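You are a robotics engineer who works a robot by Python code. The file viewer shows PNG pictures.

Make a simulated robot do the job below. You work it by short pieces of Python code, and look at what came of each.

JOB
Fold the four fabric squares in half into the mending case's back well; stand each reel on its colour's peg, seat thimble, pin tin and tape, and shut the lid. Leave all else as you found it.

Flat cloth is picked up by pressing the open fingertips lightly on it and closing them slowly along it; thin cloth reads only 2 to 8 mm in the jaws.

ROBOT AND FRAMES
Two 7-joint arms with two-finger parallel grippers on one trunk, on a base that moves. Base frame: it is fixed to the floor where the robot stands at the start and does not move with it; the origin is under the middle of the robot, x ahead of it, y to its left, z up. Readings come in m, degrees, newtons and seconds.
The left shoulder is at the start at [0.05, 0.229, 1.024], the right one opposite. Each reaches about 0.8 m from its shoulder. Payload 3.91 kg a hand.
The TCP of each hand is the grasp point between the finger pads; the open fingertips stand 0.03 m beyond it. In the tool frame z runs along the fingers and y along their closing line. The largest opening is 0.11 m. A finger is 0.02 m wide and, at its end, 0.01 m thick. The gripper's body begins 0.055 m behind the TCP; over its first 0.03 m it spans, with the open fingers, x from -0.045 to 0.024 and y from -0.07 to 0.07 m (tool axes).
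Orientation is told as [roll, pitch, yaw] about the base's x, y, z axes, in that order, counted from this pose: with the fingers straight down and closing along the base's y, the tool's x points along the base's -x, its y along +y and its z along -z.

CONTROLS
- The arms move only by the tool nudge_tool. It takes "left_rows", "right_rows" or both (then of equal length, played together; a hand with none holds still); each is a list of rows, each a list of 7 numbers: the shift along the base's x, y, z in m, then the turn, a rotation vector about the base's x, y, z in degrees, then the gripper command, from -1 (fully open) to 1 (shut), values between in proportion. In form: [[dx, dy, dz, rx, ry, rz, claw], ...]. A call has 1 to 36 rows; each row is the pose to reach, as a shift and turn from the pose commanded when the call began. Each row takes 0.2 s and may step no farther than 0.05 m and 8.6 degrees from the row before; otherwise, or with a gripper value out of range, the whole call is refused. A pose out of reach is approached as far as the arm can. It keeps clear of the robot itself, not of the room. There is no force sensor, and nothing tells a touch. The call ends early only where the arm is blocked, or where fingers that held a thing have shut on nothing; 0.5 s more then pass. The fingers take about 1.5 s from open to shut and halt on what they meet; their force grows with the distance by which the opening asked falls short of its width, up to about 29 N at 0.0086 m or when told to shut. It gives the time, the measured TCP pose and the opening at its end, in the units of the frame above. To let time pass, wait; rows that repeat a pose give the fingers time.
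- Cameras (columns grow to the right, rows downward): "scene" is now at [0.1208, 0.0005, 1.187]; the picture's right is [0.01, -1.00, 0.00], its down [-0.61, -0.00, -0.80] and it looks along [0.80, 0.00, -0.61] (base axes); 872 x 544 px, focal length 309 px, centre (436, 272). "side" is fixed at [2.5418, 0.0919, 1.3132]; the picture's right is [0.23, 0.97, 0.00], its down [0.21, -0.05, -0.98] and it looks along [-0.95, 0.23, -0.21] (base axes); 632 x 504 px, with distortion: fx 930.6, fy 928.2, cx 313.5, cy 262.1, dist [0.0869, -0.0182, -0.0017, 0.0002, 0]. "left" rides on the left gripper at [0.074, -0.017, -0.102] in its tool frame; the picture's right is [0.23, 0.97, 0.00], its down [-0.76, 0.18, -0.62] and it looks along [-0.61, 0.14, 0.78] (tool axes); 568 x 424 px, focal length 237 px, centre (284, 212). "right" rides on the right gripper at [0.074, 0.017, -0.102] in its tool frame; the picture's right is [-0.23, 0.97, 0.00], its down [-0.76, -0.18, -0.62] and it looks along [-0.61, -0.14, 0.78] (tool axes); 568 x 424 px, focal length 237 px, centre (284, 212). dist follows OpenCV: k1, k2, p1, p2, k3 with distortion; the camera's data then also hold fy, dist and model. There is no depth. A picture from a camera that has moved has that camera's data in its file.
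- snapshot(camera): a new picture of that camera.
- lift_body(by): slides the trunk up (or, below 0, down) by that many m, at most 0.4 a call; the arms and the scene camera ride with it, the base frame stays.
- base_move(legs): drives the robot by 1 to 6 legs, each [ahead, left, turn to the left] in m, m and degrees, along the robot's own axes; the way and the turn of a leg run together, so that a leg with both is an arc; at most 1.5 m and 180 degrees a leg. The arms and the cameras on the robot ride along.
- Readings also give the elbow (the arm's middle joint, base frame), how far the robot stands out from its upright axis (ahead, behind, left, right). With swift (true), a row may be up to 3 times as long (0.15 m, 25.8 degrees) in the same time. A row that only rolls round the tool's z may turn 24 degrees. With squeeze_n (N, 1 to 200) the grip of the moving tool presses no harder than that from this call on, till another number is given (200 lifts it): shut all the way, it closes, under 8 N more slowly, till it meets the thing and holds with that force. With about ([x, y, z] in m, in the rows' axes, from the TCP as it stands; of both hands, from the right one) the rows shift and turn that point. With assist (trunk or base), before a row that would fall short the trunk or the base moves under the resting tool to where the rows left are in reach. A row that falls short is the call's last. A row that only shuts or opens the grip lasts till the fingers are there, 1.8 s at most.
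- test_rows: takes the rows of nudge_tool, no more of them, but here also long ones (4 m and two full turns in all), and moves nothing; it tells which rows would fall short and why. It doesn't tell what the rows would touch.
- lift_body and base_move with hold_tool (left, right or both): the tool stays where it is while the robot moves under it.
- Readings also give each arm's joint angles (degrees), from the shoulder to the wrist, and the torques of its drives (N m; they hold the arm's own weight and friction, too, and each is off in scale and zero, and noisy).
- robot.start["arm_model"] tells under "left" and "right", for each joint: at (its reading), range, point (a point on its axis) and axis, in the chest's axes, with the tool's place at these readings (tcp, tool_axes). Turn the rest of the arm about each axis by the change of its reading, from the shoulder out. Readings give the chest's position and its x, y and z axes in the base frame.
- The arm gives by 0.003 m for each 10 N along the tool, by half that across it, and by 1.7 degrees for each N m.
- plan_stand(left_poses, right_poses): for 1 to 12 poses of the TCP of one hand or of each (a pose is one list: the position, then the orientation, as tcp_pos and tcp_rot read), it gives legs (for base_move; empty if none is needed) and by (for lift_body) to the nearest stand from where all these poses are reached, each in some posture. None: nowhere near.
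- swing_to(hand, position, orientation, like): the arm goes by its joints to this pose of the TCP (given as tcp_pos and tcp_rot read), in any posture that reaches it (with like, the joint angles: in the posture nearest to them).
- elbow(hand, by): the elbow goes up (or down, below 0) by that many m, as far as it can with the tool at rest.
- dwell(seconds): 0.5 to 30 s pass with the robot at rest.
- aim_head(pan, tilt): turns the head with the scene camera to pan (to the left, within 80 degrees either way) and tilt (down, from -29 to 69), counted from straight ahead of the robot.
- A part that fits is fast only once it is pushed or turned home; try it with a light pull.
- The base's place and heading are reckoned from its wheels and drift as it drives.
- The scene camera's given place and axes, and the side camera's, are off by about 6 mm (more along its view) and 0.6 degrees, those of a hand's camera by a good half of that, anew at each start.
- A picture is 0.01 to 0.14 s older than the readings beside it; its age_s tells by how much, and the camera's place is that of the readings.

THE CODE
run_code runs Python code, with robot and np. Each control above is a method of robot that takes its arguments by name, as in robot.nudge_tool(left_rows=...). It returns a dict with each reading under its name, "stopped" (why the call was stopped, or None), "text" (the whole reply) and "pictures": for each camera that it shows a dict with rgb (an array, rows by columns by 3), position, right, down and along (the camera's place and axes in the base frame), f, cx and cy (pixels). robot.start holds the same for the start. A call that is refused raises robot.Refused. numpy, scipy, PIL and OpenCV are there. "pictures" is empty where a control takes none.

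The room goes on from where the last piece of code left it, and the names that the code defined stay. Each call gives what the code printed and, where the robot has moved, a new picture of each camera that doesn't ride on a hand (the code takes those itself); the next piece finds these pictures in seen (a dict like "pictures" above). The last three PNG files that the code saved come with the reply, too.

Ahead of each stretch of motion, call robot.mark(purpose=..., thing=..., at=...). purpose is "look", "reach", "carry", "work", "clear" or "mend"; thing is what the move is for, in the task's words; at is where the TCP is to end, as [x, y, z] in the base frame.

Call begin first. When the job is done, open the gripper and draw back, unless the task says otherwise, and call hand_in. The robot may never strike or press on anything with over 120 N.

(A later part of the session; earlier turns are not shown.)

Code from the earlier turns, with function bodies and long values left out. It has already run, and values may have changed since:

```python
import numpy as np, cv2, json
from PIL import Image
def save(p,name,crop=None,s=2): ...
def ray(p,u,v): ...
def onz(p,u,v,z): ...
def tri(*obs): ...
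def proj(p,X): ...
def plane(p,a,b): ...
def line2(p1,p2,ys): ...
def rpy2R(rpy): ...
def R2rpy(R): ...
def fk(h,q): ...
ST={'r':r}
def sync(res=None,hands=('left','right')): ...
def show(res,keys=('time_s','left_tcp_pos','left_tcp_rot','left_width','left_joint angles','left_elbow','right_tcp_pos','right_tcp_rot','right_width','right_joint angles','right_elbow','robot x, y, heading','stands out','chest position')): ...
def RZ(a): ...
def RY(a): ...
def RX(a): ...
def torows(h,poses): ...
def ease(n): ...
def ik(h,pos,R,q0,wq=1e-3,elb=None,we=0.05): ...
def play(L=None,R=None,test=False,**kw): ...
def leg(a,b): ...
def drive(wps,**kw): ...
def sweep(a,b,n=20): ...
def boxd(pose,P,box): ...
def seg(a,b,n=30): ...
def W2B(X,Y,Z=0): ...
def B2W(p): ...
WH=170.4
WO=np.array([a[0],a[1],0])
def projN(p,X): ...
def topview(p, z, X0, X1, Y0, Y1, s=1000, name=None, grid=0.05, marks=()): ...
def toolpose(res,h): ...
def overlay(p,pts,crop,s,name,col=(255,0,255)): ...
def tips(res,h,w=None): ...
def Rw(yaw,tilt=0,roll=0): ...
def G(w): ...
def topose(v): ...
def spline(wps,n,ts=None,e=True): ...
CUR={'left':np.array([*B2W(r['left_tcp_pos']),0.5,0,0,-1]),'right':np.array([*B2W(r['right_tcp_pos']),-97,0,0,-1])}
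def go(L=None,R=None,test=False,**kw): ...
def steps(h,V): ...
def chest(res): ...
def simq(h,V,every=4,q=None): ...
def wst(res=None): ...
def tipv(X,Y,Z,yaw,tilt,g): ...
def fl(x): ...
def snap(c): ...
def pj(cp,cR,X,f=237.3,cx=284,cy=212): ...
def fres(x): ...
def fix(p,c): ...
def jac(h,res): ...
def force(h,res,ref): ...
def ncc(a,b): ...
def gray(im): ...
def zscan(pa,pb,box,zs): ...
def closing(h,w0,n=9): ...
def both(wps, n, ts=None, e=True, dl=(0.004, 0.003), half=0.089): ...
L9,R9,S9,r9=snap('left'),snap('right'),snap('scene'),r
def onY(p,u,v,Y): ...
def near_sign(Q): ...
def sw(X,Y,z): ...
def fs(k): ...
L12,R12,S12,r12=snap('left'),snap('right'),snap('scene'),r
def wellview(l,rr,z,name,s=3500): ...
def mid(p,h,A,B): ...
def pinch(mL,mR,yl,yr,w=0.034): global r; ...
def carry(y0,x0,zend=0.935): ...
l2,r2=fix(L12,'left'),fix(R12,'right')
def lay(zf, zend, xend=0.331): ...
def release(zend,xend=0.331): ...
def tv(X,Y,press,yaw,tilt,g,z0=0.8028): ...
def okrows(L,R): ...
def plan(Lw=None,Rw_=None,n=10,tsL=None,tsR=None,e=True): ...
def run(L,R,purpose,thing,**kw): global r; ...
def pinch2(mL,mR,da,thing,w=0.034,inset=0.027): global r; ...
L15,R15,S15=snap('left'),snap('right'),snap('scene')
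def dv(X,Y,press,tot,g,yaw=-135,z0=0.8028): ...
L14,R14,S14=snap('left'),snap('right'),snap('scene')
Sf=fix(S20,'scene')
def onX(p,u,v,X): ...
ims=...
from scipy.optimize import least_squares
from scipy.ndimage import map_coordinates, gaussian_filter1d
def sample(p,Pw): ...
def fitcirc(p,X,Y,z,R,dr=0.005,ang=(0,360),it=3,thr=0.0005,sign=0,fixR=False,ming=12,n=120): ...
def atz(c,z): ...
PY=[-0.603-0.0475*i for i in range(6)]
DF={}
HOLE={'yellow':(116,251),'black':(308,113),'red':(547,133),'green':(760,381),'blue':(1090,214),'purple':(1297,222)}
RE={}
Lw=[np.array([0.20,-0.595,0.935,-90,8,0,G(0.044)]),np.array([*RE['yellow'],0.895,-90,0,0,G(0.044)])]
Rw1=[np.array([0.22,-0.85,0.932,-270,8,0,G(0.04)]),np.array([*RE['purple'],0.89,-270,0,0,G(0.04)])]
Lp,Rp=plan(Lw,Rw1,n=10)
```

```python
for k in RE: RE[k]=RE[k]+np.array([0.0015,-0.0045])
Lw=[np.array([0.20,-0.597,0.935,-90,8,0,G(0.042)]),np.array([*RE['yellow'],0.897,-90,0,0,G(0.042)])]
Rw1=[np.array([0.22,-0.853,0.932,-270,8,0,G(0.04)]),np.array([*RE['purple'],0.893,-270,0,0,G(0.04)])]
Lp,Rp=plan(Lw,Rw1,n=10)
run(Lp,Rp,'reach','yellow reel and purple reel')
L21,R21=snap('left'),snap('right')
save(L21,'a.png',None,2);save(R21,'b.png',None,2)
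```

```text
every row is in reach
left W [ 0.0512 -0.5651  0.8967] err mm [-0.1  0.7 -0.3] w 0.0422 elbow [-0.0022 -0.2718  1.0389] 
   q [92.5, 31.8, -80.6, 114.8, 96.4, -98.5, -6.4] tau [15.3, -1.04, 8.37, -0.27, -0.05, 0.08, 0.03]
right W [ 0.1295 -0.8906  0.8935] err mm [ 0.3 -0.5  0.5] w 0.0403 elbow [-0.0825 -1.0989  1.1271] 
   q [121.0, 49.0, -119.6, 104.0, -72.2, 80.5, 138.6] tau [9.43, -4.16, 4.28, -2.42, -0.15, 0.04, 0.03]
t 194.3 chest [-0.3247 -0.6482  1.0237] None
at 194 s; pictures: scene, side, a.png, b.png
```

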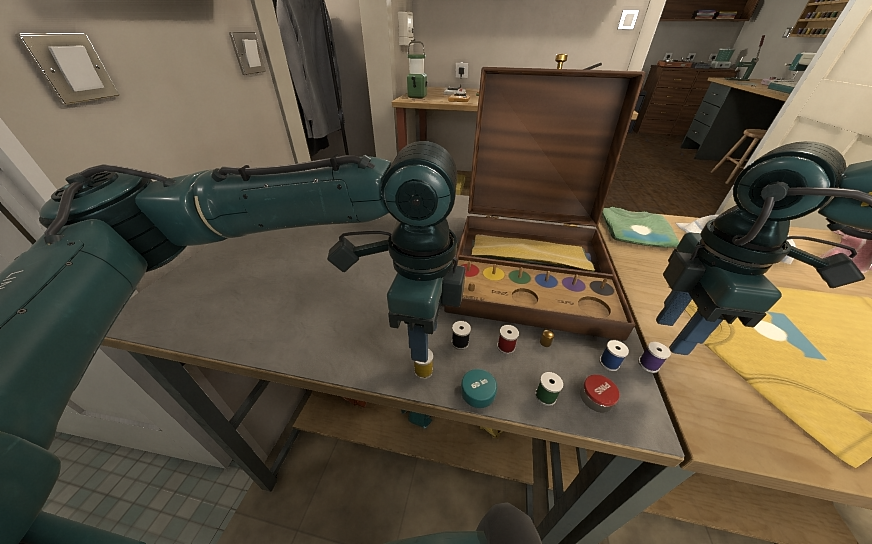

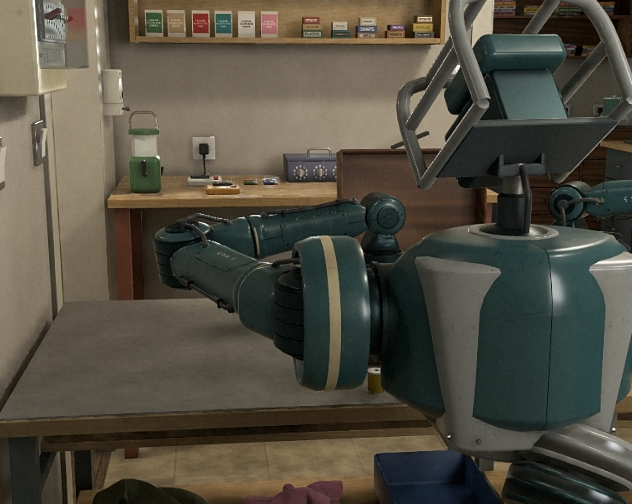

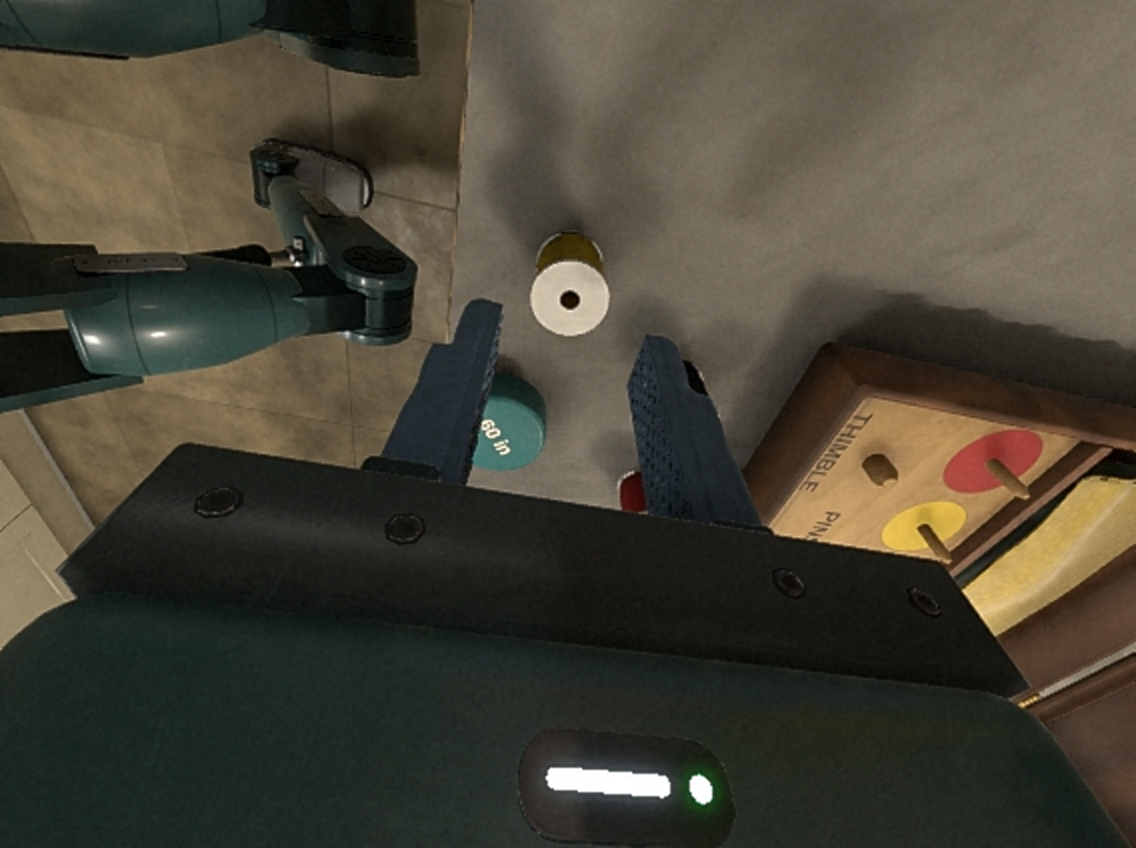

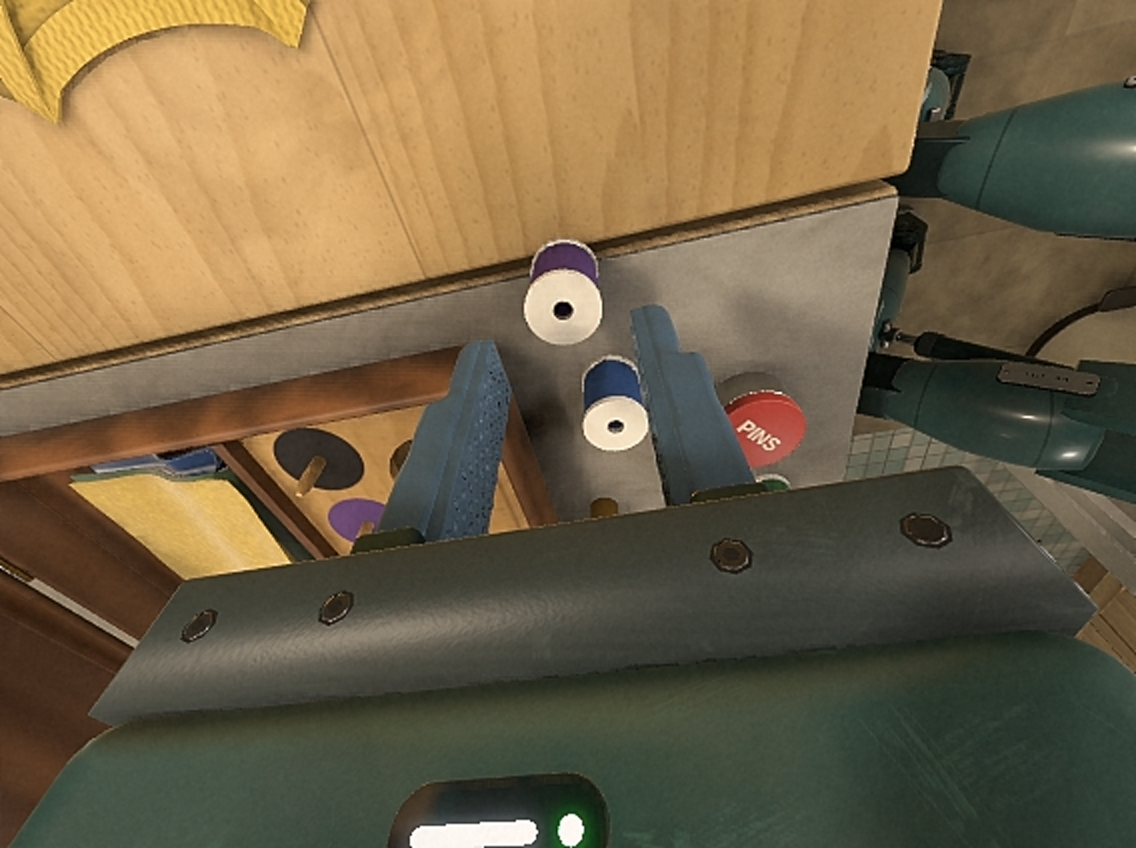

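```python
ZT={'left':0.8028,'right':0.7982}
def reelfit(p,h,XY,zt=None,zb=None,show=None,H=0.037):
    pf=fix(p,h) if 'fixed' not in p else p
    zb=ZT[h] if zb is None else zb;zt=zb+H if zt is None else zt
    c=fitcirc(pf,XY[0],XY[1],zt,0.014,dr=0.006,sign=-1,ming=8,thr=0.0004)
    hh=fitcirc(pf,c['X'],c['Y'],zt,0.0036,dr=0.002,sign=1,ming=8,thr=0.0004)
    d=c['cam'][:2]-np.array([c['X'],c['Y']]);a=np.degrees(np.arctan2(d[1],d[0]))
    print(h,'top',np.round([c['X'],c['Y'],c['R']],4),round(c['n'],2),'hole',None if hh is None else np.round([hh['X'],hh['Y'],hh['R']],4))
    if show:
        th=np.radians(np.arange(0,360,12))
        pts=[W2B(c['X']+c['R']*np.cos(t),c['Y']+c['R']*np.sin(t),z) for t in th for z in(zt,zb)]
        u,v=proj(pf,W2B(c['X'],c['Y'],(zt+zb)/2)).astype(int)
        overlay(pf,pts,(u-45,v-45,u+45,v+45),10,show)
    return c
cl=reelfit(L21,'left',RE['yellow'],show='a.png');cr=reelfit(R21,'right',RE['purple'],show='b.png')
print(RE['yellow'],RE['purple'])
```

```text
left top [ 0.0501 -0.5618  0.0139] 1.0 hole [ 0.0501 -0.5618  0.0034]
right top [ 0.1301 -0.8928  0.0142] 0.93 hole [ 0.1303 -0.8921  0.0035]
[ 0.0513 -0.5658] [ 0.1292 -0.8901]
at 194 s; pictures: a.png, b.png
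```

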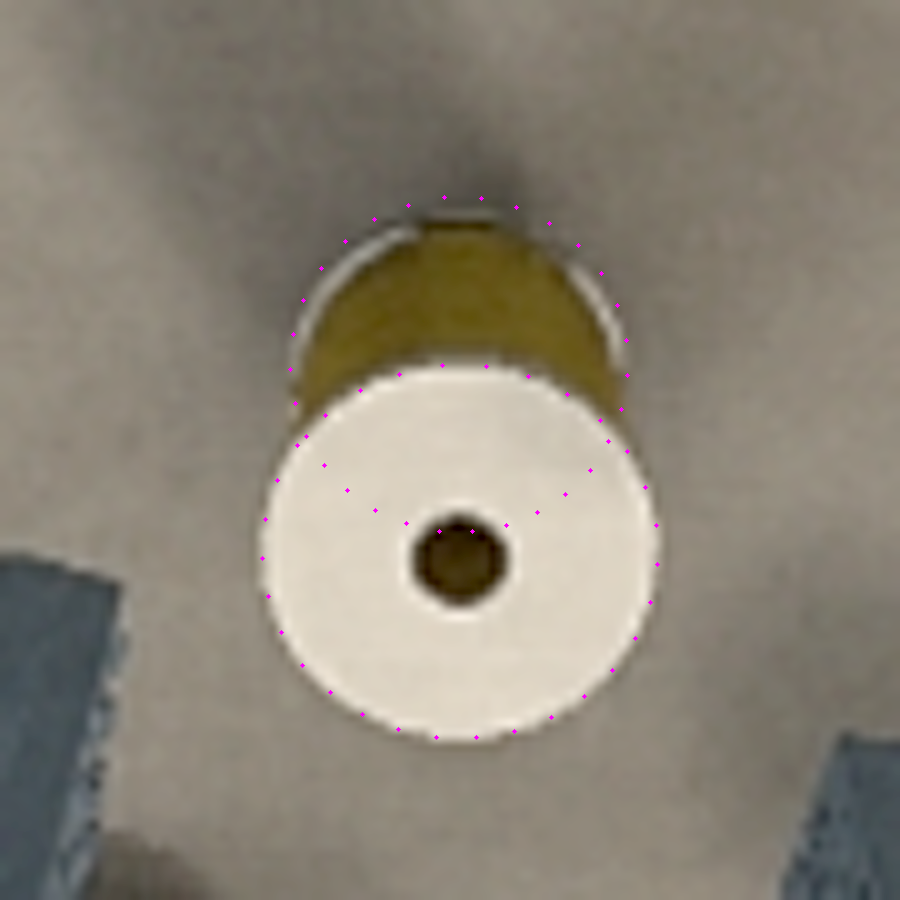

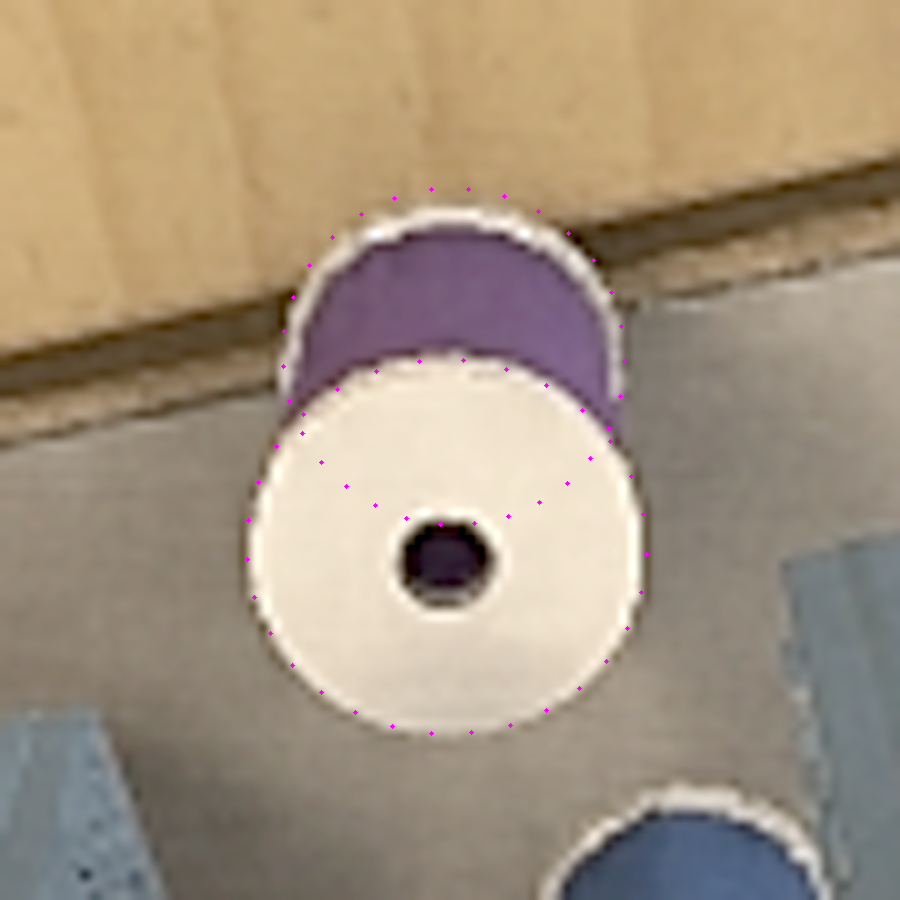

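```python
def V_(X,Y,Z,yaw,g,tilt=0): return np.array([X,Y,Z,yaw,tilt,0,g],float)
def shut(V):
    v=V[-1].copy();v[6]=1;return list(V)+[v]
gl=V_(0.0501,-0.5638,ZT['left']+0.033,-90,G(0.040));gr=V_(0.1302,-0.8903,ZT['right']+0.033,-270,G(0.038))
Lp,Rp=plan([V_(gl[0],gl[1],0.87,-90,G(0.042)),gl],[V_(gr[0],gr[1],0.866,-270,G(0.04)),gr],n=5)
run(shut(Lp),shut(Rp),'reach','yellow reel and purple reel',squeeze_n=8)
L22,R22=snap('left'),snap('right')
save(L22,'a.png',(200,100,370,260),6);save(R22,'b.png',(200,100,370,260),6)
```

```text
every row is in reach
left W [ 0.0503 -0.5632  0.8356] err mm [ 0.2  0.6 -0.2] w 0.0253 elbow [-0.0039 -0.2681  1.0059] 
   q [85.9, 32.7, -85.2, 116.3, 88.1, -93.7, -6.7] tau [15.51, -1.15, 7.84, 0.14, -0.17, 0.08, 0.02]
right W [ 0.13   -0.8908  0.8312] err mm [-0.2 -0.5 -0. ] w 0.0264 elbow [-0.0712 -1.0989  1.103 ] 
   q [114.1, 48.8, -122.0, 104.8, -78.0, 73.5, 140.1] tau [9.58, -3.32, 4.24, -2.1, -0.18, 0.01, -0.02]
t 197.0 chest [-0.3248 -0.6483  1.0237] None
at 197 s; pictures: scene, side, a.png, b.png
```

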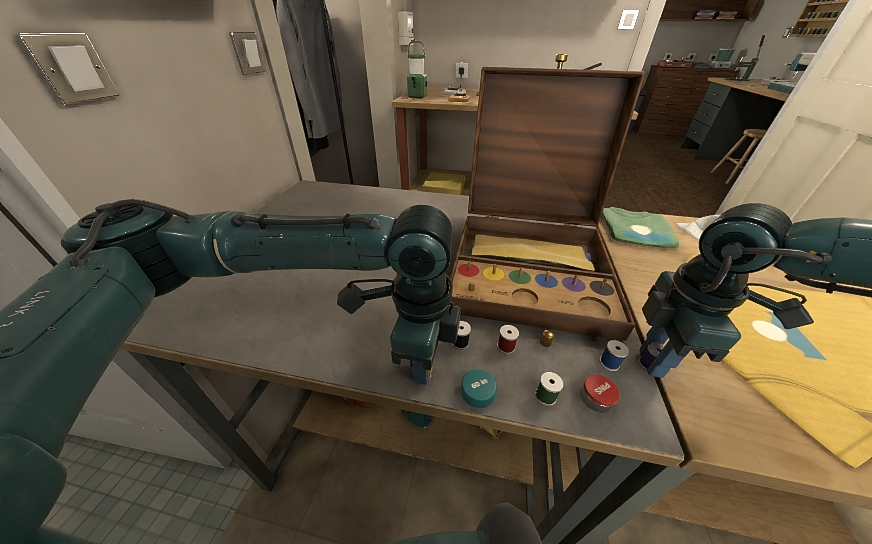

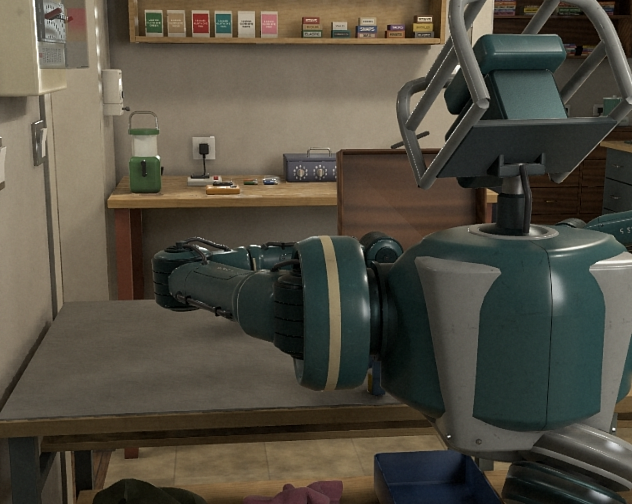

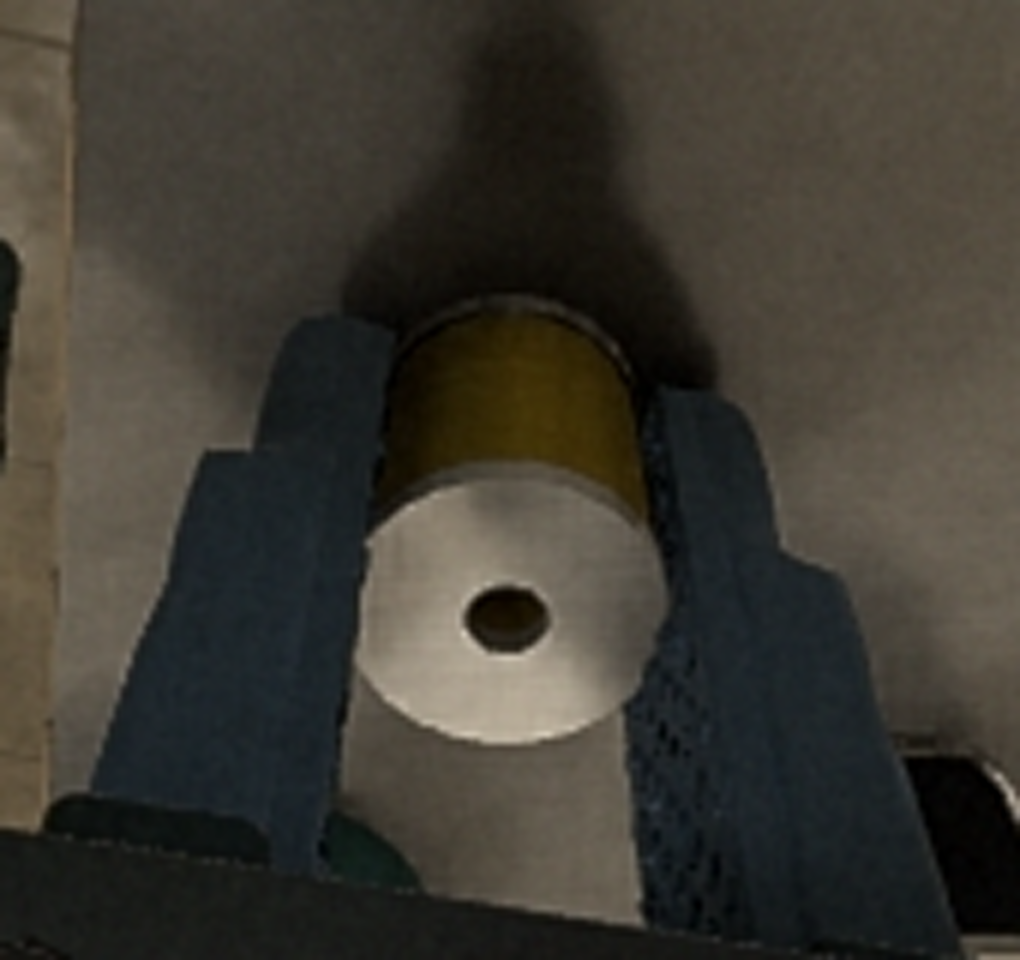

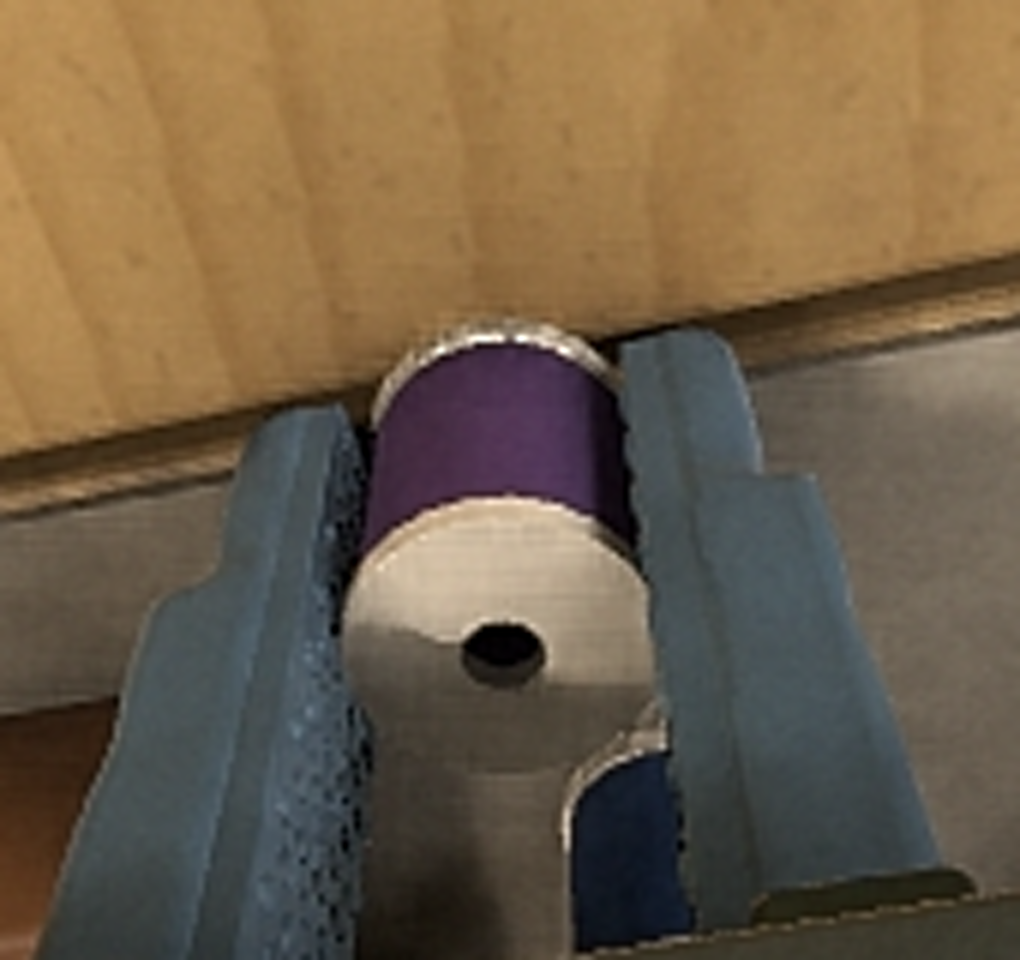

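```python
def toolW(h,res=None):
    t,Q=toolpose(res or ST['r'],h);return B2W(t),RZ(-WH)@Q
r22=ST['r']
def circs(p,h,X,Y,zt,zb,name=None):
    pf=fix(p,h);cam=B2W(pf['position']);d=cam[:2]-np.array([X,Y]);a=np.degrees(np.arctan2(d[1],d[0]))
    ho=fitcirc(pf,X,Y,zt,0.0035,dr=0.002,sign=1,ming=5,thr=0.0003,ang=(a-130,a+130))
    top=fitcirc(pf,ho['X'],ho['Y'],zt,0.014,dr=0.002,sign=0,ming=4,thr=0.0003,ang=(a+70,a+290))
    th=fitcirc(pf,ho['X'],ho['Y'],zb+0.002,0.0128,dr=0.002,sign=0,ming=3,thr=0.0003,ang=(a-70,a+70))
    for n_,c in(('hole',ho),('top',top),('thread',th)):
        if c: print(h,n_,np.round([c['X'],c['Y'],c['R']],4),round(c['n'],2))
    if name:
        tt=np.radians(np.arange(0,360,10))
        pts=[W2B(ho['X']+R_*np.cos(t),ho['Y']+R_*np.sin(t),z) for t in tt for z,R_ in((zt,0.0035),(zt,0.014),(zb,0.014))]
        u,v=proj(pf,W2B(X,Y,(zt+zb)/2)).astype(int)
        overlay(pf,pts,(u-50,v-50,u+50,v+50),9,name)
    return ho,top,th
for p,h,xy,nm in((L21,'left',gl,None),(L22,'left',gl,'a.png'),(R21,'right',gr,None),(R22,'right',gr,'b.png')):
    circs(p,h,xy[0],xy[1],ZT[h]+0.034,ZT[h],nm)
for h in('left','right'): t,Q=toolW(h);print(h,t.round(4),Q[:,2].round(4))
```

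```text
left hole [ 0.0504 -0.5631  0.0035] 1.0
left top [ 0.0504 -0.5632  0.0141] 1.0
left thread [ 0.0503 -0.5628  0.0128] 0.67
left hole [ 0.0496 -0.5632  0.0036] 1.0
left top [ 0.0498 -0.5645  0.0132] 0.74
left thread [ 0.0493 -0.5607  0.0134] 0.73
right hole [ 0.1307 -0.8909  0.0035] 1.0
right top [ 0.1306 -0.891   0.0142] 1.0
right thread [ 0.1306 -0.8902  0.0145] 0.68
right hole [ 0.1295 -0.8894  0.0037] 1.0
right top [ 0.1301 -0.8892  0.0136] 0.47
right thread [ 0.1294 -0.8902  0.0136] 0.9
left [ 0.0503 -0.5632  0.8356] [ 0.     -0.0035 -1.    ]
right [ 0.13   -0.8908  0.8312] [ 0.0035 -0.0035 -1.    ]
at 197 s; pictures: a.png, b.png
```

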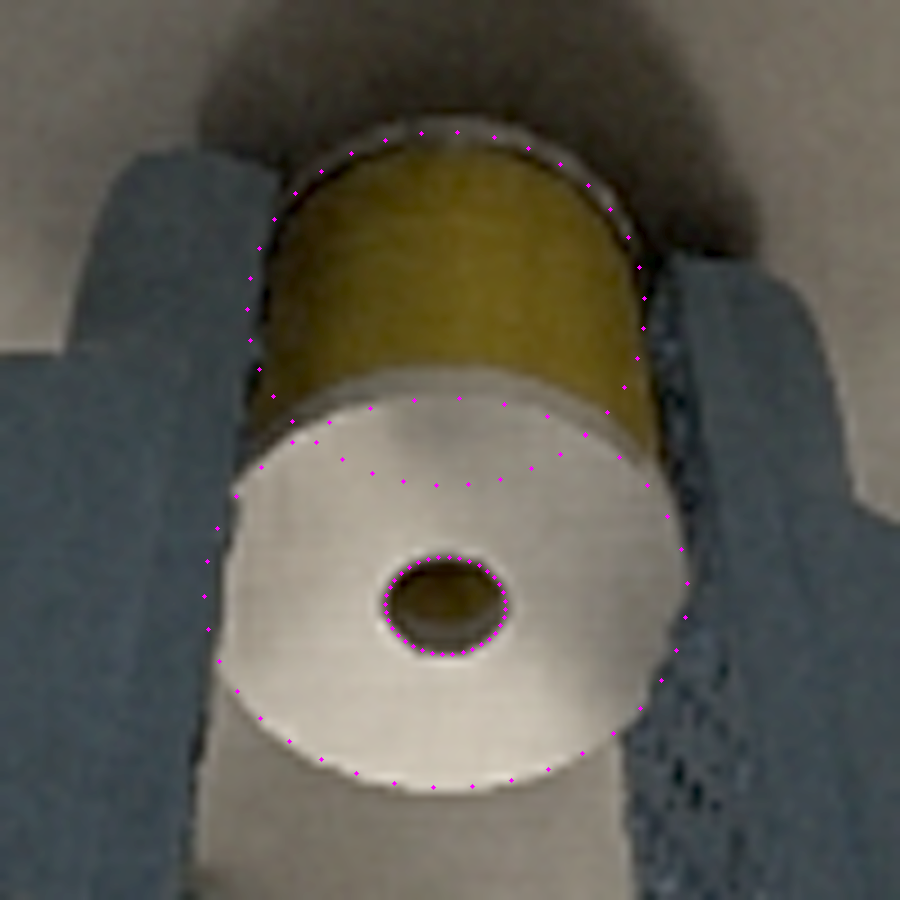

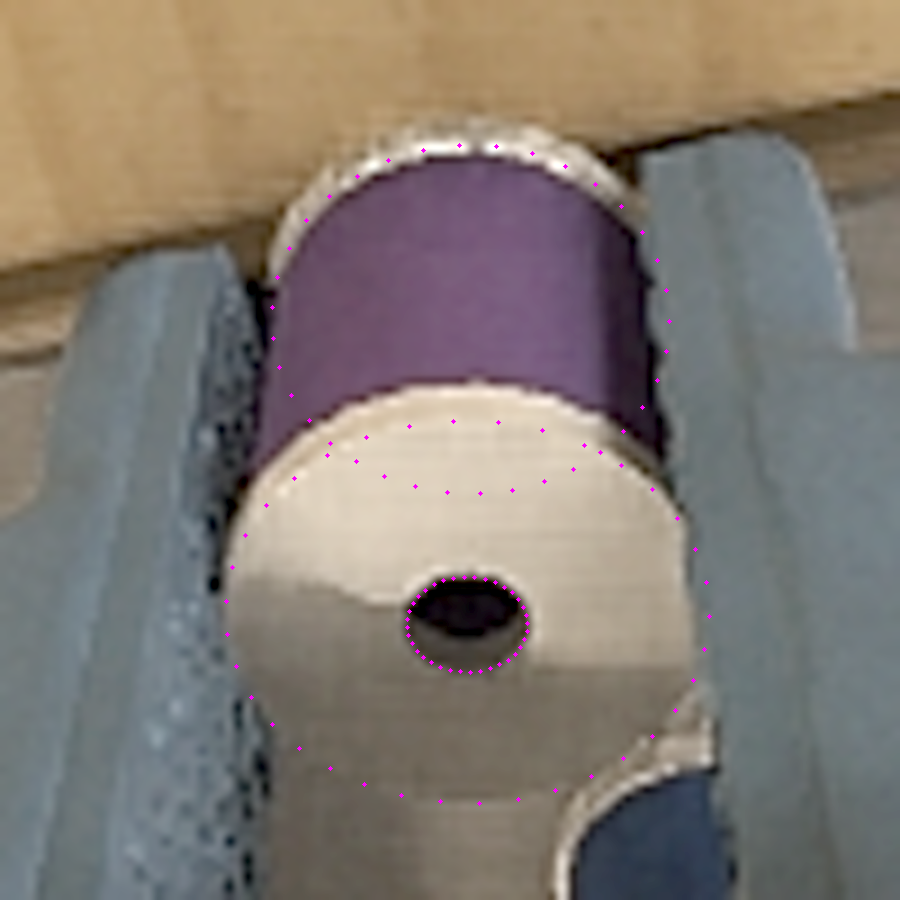

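```python
ZY={'left':0.8345,'right':0.8305}   # tray top
def carry(h,X,Y,Z,yaw,zup=0.895):
    c=CUR[h];d=np.array([X,Y])-c[:2]
    return [V_(c[0],c[1],c[2]+0.035,c[3],1),V_(c[0]+d[0]*0.18,c[1]+d[1]*0.18,max(zup+0.012,c[2]+0.07),c[3]+(yaw-c[3])*0.15,1),V_(c[0]+d[0]*0.65,c[1]+d[1]*0.65,Z+0.008,c[3]+(yaw-c[3])*0.7,1),V_(X,Y,Z,yaw,1)]
Lp,Rp=plan(carry('left',0.2618,-0.6525,ZY['left']+0.092,-90),carry('right',0.262,-0.793,ZY['right']+0.092,-270),n=12)
print(len(Lp));simq('left',Lp,12);simq('right',Rp,12)
run(Lp,Rp,'carry','yellow reel and purple reel')
L23,R23=snap('left'),snap('right')
save(L23,'a.png',(170,50,400,260),5);save(R23,'b.png',(170,50,400,260),5)
```

```text
12
l 11 [ 98.  -6. -84.  36.  90. -99. -48.] 0.0 elbow [ 0.0281 -0.4697  1.0673]
r 11 [ 111.   18. -113.   59.  -65.   87.  126.] 0.0 elbow [ 0.0097 -0.9563  1.1216]
every row is in reach
left W [ 0.2621 -0.6523  0.9262] err mm [ 0.3  0.2 -0.3] w 0.0253 elbow [ 0.0291 -0.4696  1.0659] 
   q [96.6, -5.8, -81.8, 35.9, 88.0, -99.8, -48.4] tau [22.4, -0.19, 4.89, 0.46, -0.15, 0.14, 0.08]
right W [ 0.2613 -0.7932  0.9223] err mm [-0.7 -0.2 -0.2] w 0.0264 elbow [ 0.0101 -0.9574  1.125 ] 
   q [110.3, 18.6, -113.4, 59.9, -65.0, 85.9, 126.7] tau [13.29, -0.66, 3.3, -3.0, -0.22, -0.1, 0.04]
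t 199.9 chest [-0.3247 -0.6482  1.0285] None
at 200 s; pictures: scene, side, a.png, b.png
```

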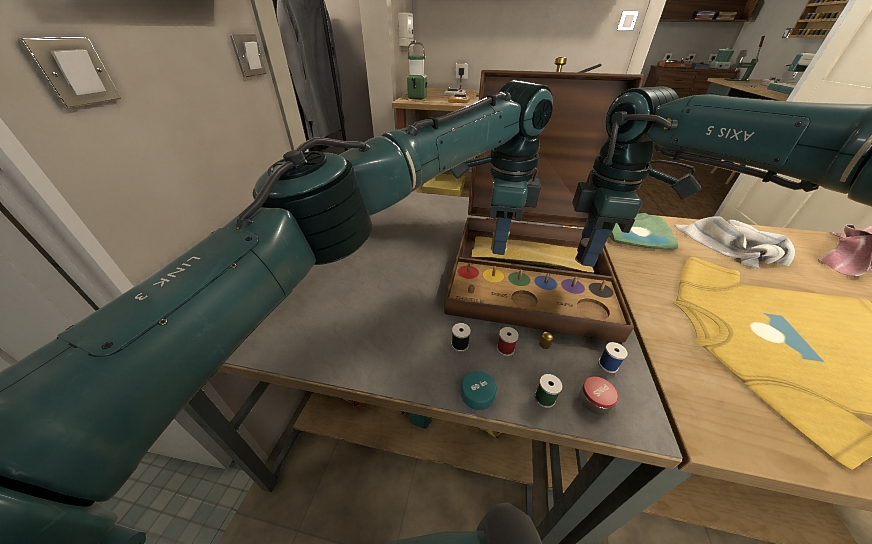

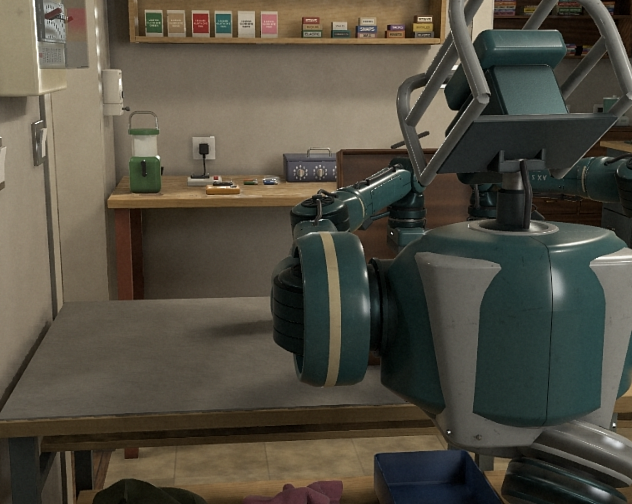

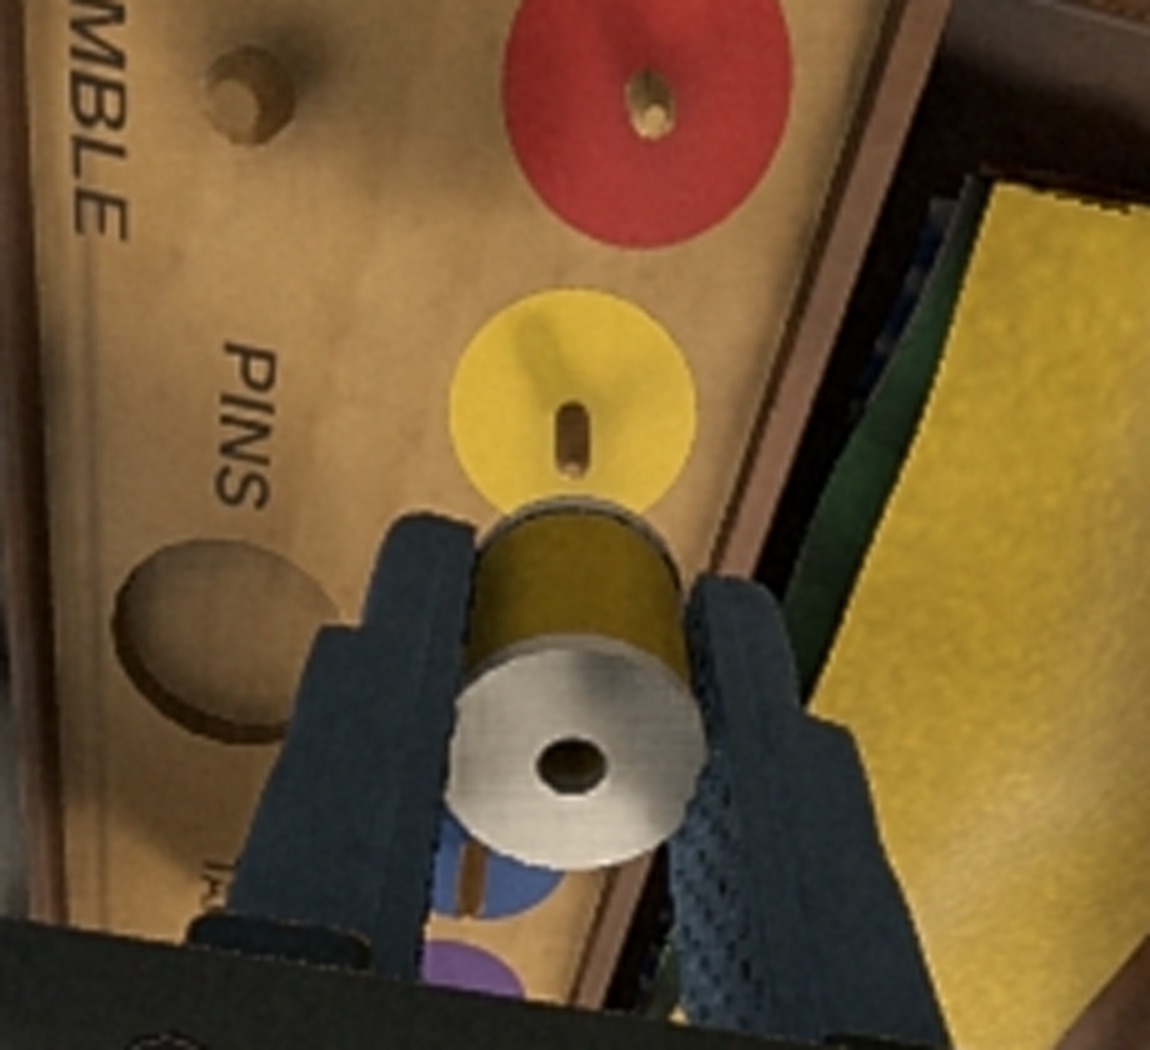

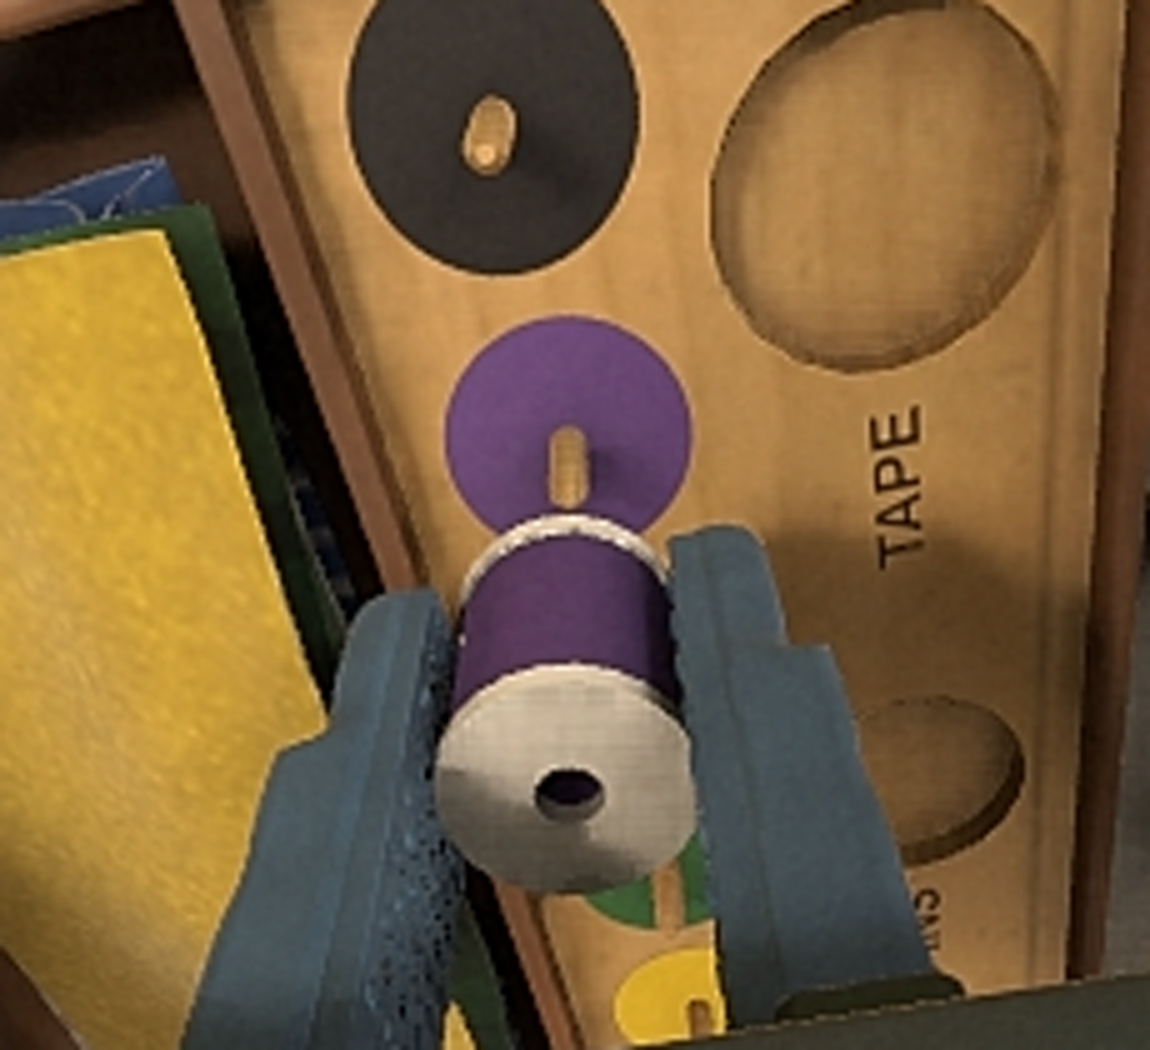

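```python
RD=0.02025
def scaleto(c,R):
    k=R/c['R'];cam=c['cam'];return cam+(np.array([c['X'],c['Y'],c['z']])-cam)*k
def held(p,h,ztool=-0.0024,name=None,res=None):
    """reel axis in W (told frame of this picture); ztool = top face along the tool from the TCP"""
    pf=fix(p,h);t,Q=toolW(h,res);zt=t[2]-ztool;cam=B2W(pf['position']);d=cam[:2]-t[:2];a=np.degrees(np.arctan2(d[1],d[0]))
    ho=fitcirc(pf,t[0],t[1],zt,0.0035,dr=0.003,sign=1,ming=4,thr=0.0003)
    th=fitcirc(pf,ho['X'],ho['Y'],zt-0.032,0.013,dr=0.002,sign=1,ming=1.5,thr=0.0004,ang=(a-65,a+65),fixR=True)
    print(h,'hole-tcp mm',np.round(1000*(np.array([ho['X'],ho['Y']])-t[:2]),2),'R',round(1000*ho['R'],2),'thread-tcp',None if th is None else (np.round(1000*(np.array([th['X'],th['Y']])-t[:2]),2),round(th['n'],2)))
    if name:
        tt=np.radians(np.arange(0,360,10))
        pts=[W2B(ho['X']+R_*np.cos(t_),ho['Y']+R_*np.sin(t_),z) for t_ in tt for z,R_ in((zt,0.0035),(zt,0.014),(zt-0.035,0.014))]
        overlay(pf,pts,(225,110,345,240),8,name)
    return np.array([ho['X'],ho['Y'],zt])
def discs(p,h,idx,z=None):
    pf=fix(p,h);z=ZY[h] if z is None else z;out={}
    for i in idx:
        c=fitcirc(pf,0.2615,PY[i],z,RD,dr=0.005,ming=5,thr=0.0003)
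        if c: out[i]=c;print(h,'disc',i,np.round([c['X'],c['Y'],c['R']],5),round(c['n'],2),'scaled',scaleto(c,RD).round(4))
    return out
ZTOOL={'left':-0.0024,'right':-0.003}
r23=ST['r']
for p,h,res in((L22,'left',r22),(L23,'left',r23),(R22,'right',r22),(R23,'right',r23)):
    print(held(p,h,ZTOOL[h],h[0]+'.png',res).round(4),toolW(h,res)[1][:,2].round(4))
dl=discs(L23,'left',(0,1));dr_=discs(R23,'right',(4,5))
Lf=fix(L23,'left');Rf=fix(R23,'right')
for nm,pf,uv,z in(('yellow',Lf,(170+572/5,50+469/5),0.856),('red',Lf,(170+654/5,50+119/5),0.856),('black',Rf,(170+485/5,50+156/5),0.852)):
    print(nm,B2W(onz(pf,*uv,z)).round(4),B2W(onz(pf,*uv,z+0.002)).round(4))
```

```text
left hole-tcp mm [-0.97  0.79] R 3.55 thread-tcp (array([-1.38,  2.09]), 0.88)
[ 0.0494 -0.5624  0.838 ] [ 0.     -0.0035 -1.    ]
left hole-tcp mm [-0.7   0.81] R 3.55 thread-tcp (array([-1.2 ,  3.18]), 0.78)
[ 0.2614 -0.6515  0.9286] [-0.0035 -0.0017 -1.    ]
right hole-tcp mm [-0.82 -0.12] R 3.57 thread-tcp (array([-0.95, -0.92]), 1.0)
[ 0.1292 -0.8909  0.8342] [ 0.0035 -0.0035 -1.    ]
right hole-tcp mm [-0.71 -0.24] R 3.58 thread-tcp (array([-0.78, -1.12]), 0.97)
[ 0.2606 -0.7935  0.9253] [ 0.      0.0017 -1.    ]
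left disc 0 [ 0.2605 -0.6025  0.0203] 1.0 scaled [ 0.2605 -0.6024  0.835 ]
left disc 1 [ 0.2607 -0.6501  0.0203] 0.83 scaled [ 0.2607 -0.65    0.8346]
right disc 4 [ 0.2612 -0.7932  0.0204] 0.83 scaled [ 0.2611 -0.7936  0.8315]
right disc 5 [ 0.2609 -0.8409  0.0204] 0.99 scaled [ 0.2607 -0.8412  0.8323]
yellow [ 0.2606 -0.6497  0.856 ] [ 0.2605 -0.6489  0.858 ]
red [ 0.2605 -0.6026  0.856 ] [ 0.2603 -0.6023  0.858 ]
black [ 0.261  -0.8404  0.852 ] [ 0.2608 -0.8407  0.854 ]
at 200 s; pictures: l.png, r.png
```

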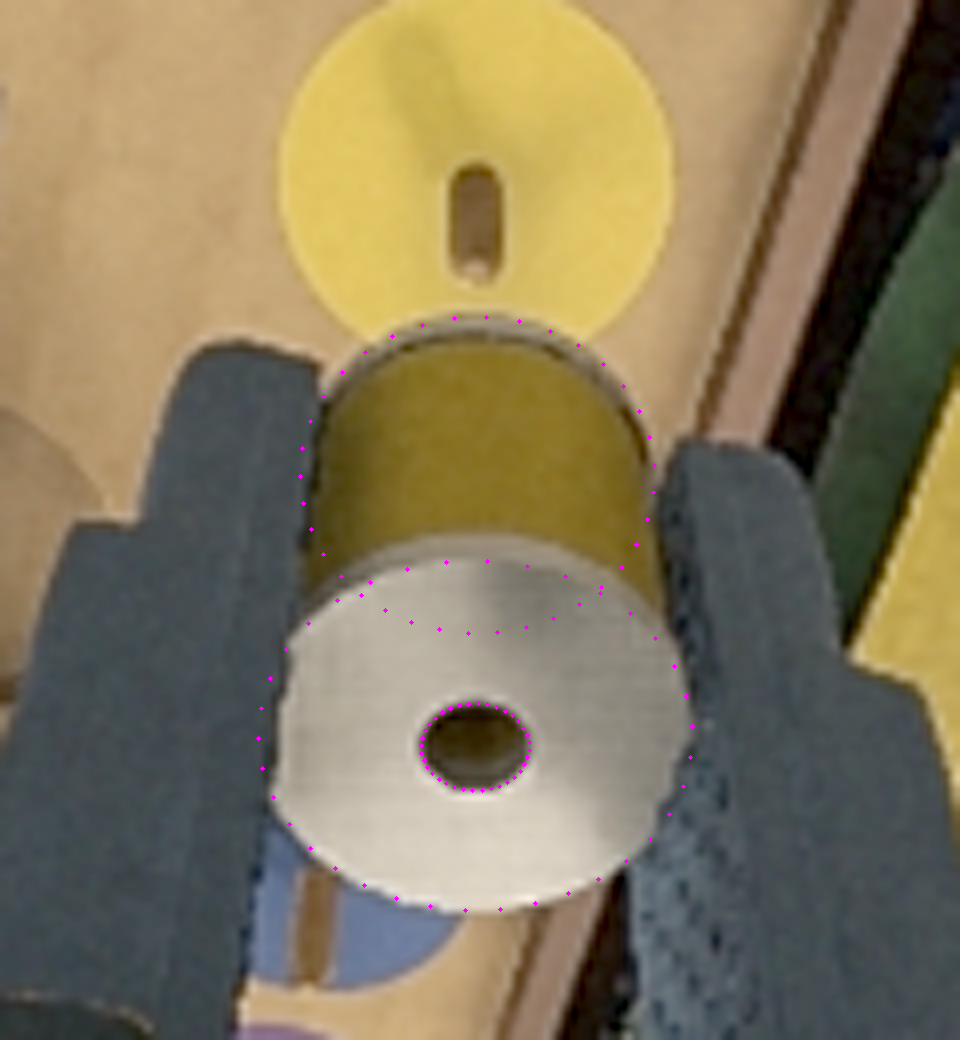

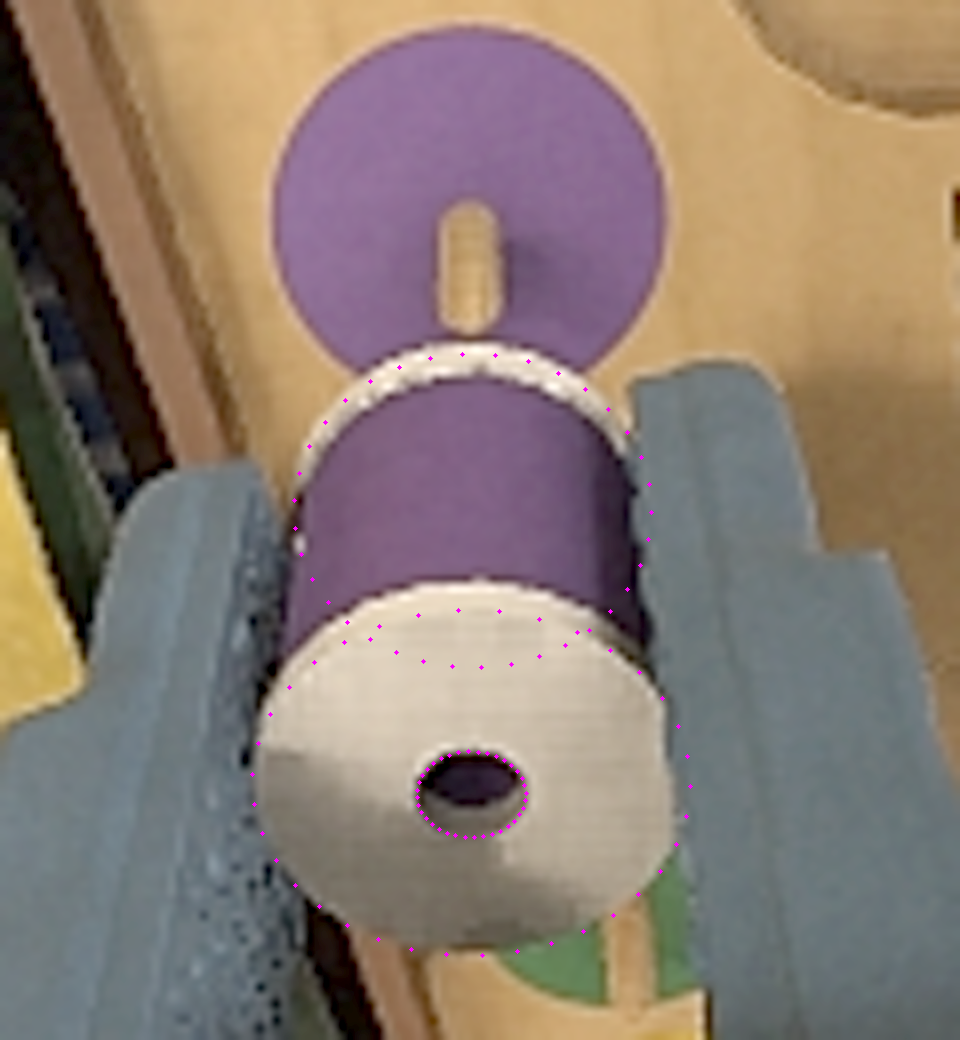

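```python
def rel(h,dx=0,dy=0,z=None,dz=0,g=None):
    v=CUR[h].copy();v[0]+=dx;v[1]+=dy;v[2]=v[2]+dz if z is None else z
    if g is not None: v[6]=g
    return v
Lp,Rp=plan([rel('left',-0.0006,0.0013,0.8925)],[rel('right',0.0005,0.0004,0.889)],n=3)
run(Lp,Rp,'carry','yellow reel and purple reel')
L24,R24=snap('left'),snap('right');r24=ST['r']
print(held(L24,'left',ZTOOL['left'],'l.png').round(4),toolW('left')[1][:,2].round(4));dl=discs(L24,'left',(0,1))
print(held(R24,'right',ZTOOL['right'],'r.png').round(4),toolW('right')[1][:,2].round(4));dr_=discs(R24,'right',(4,5))
```

```text
every row is in reach
left W [ 0.2615 -0.651   0.8926] err mm [0.3 0.2 0.1] w 0.0253 elbow [ 0.0324 -0.4597  1.047 ] 
   q [92.9, -4.0, -82.3, 39.8, 86.3, -97.0, -46.5] tau [21.64, -0.17, 5.59, 0.66, -0.16, -0.03, 0.12]
right W [ 0.2624 -0.793   0.8888] err mm [-0.1 -0.4 -0.2] w 0.0264 elbow [ 0.0136 -0.9597  1.1099] 
   q [107.4, 19.0, -114.3, 61.4, -66.5, 82.3, 127.5] tau [13.21, -0.39, 3.28, -2.67, -0.18, 0.03, 0.02]
t 200.9 chest [-0.3246 -0.6482  1.0285] None
left hole-tcp mm [-0.95  0.78] R 3.55 thread-tcp (array([-1.34,  3.17]), 0.76)
[ 0.2606 -0.6502  0.895 ] [-0.0017 -0.0017 -1.    ]
left disc 0 [ 0.2604 -0.6022  0.0203] 1.0 scaled [ 0.2604 -0.6022  0.8348]
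left disc 1 [ 0.2606 -0.6497  0.0202] 0.66 scaled [ 0.2607 -0.65    0.8338]
right hole-tcp mm [-0.75 -0.46] R 3.57 thread-tcp (array([-0.76, -1.15]), 0.97)
[ 0.2617 -0.7935  0.8918] [ 0.0017  0.0017 -1.    ]
right disc 4 [ 0.2611 -0.7927  0.0204] 0.62 scaled [ 0.261  -0.7931  0.8314]
right disc 5 [ 0.2608 -0.8403  0.0204] 0.97 scaled [ 0.2607 -0.8406  0.8319]
at 201 s; pictures: scene, side, l.png, r.png
```

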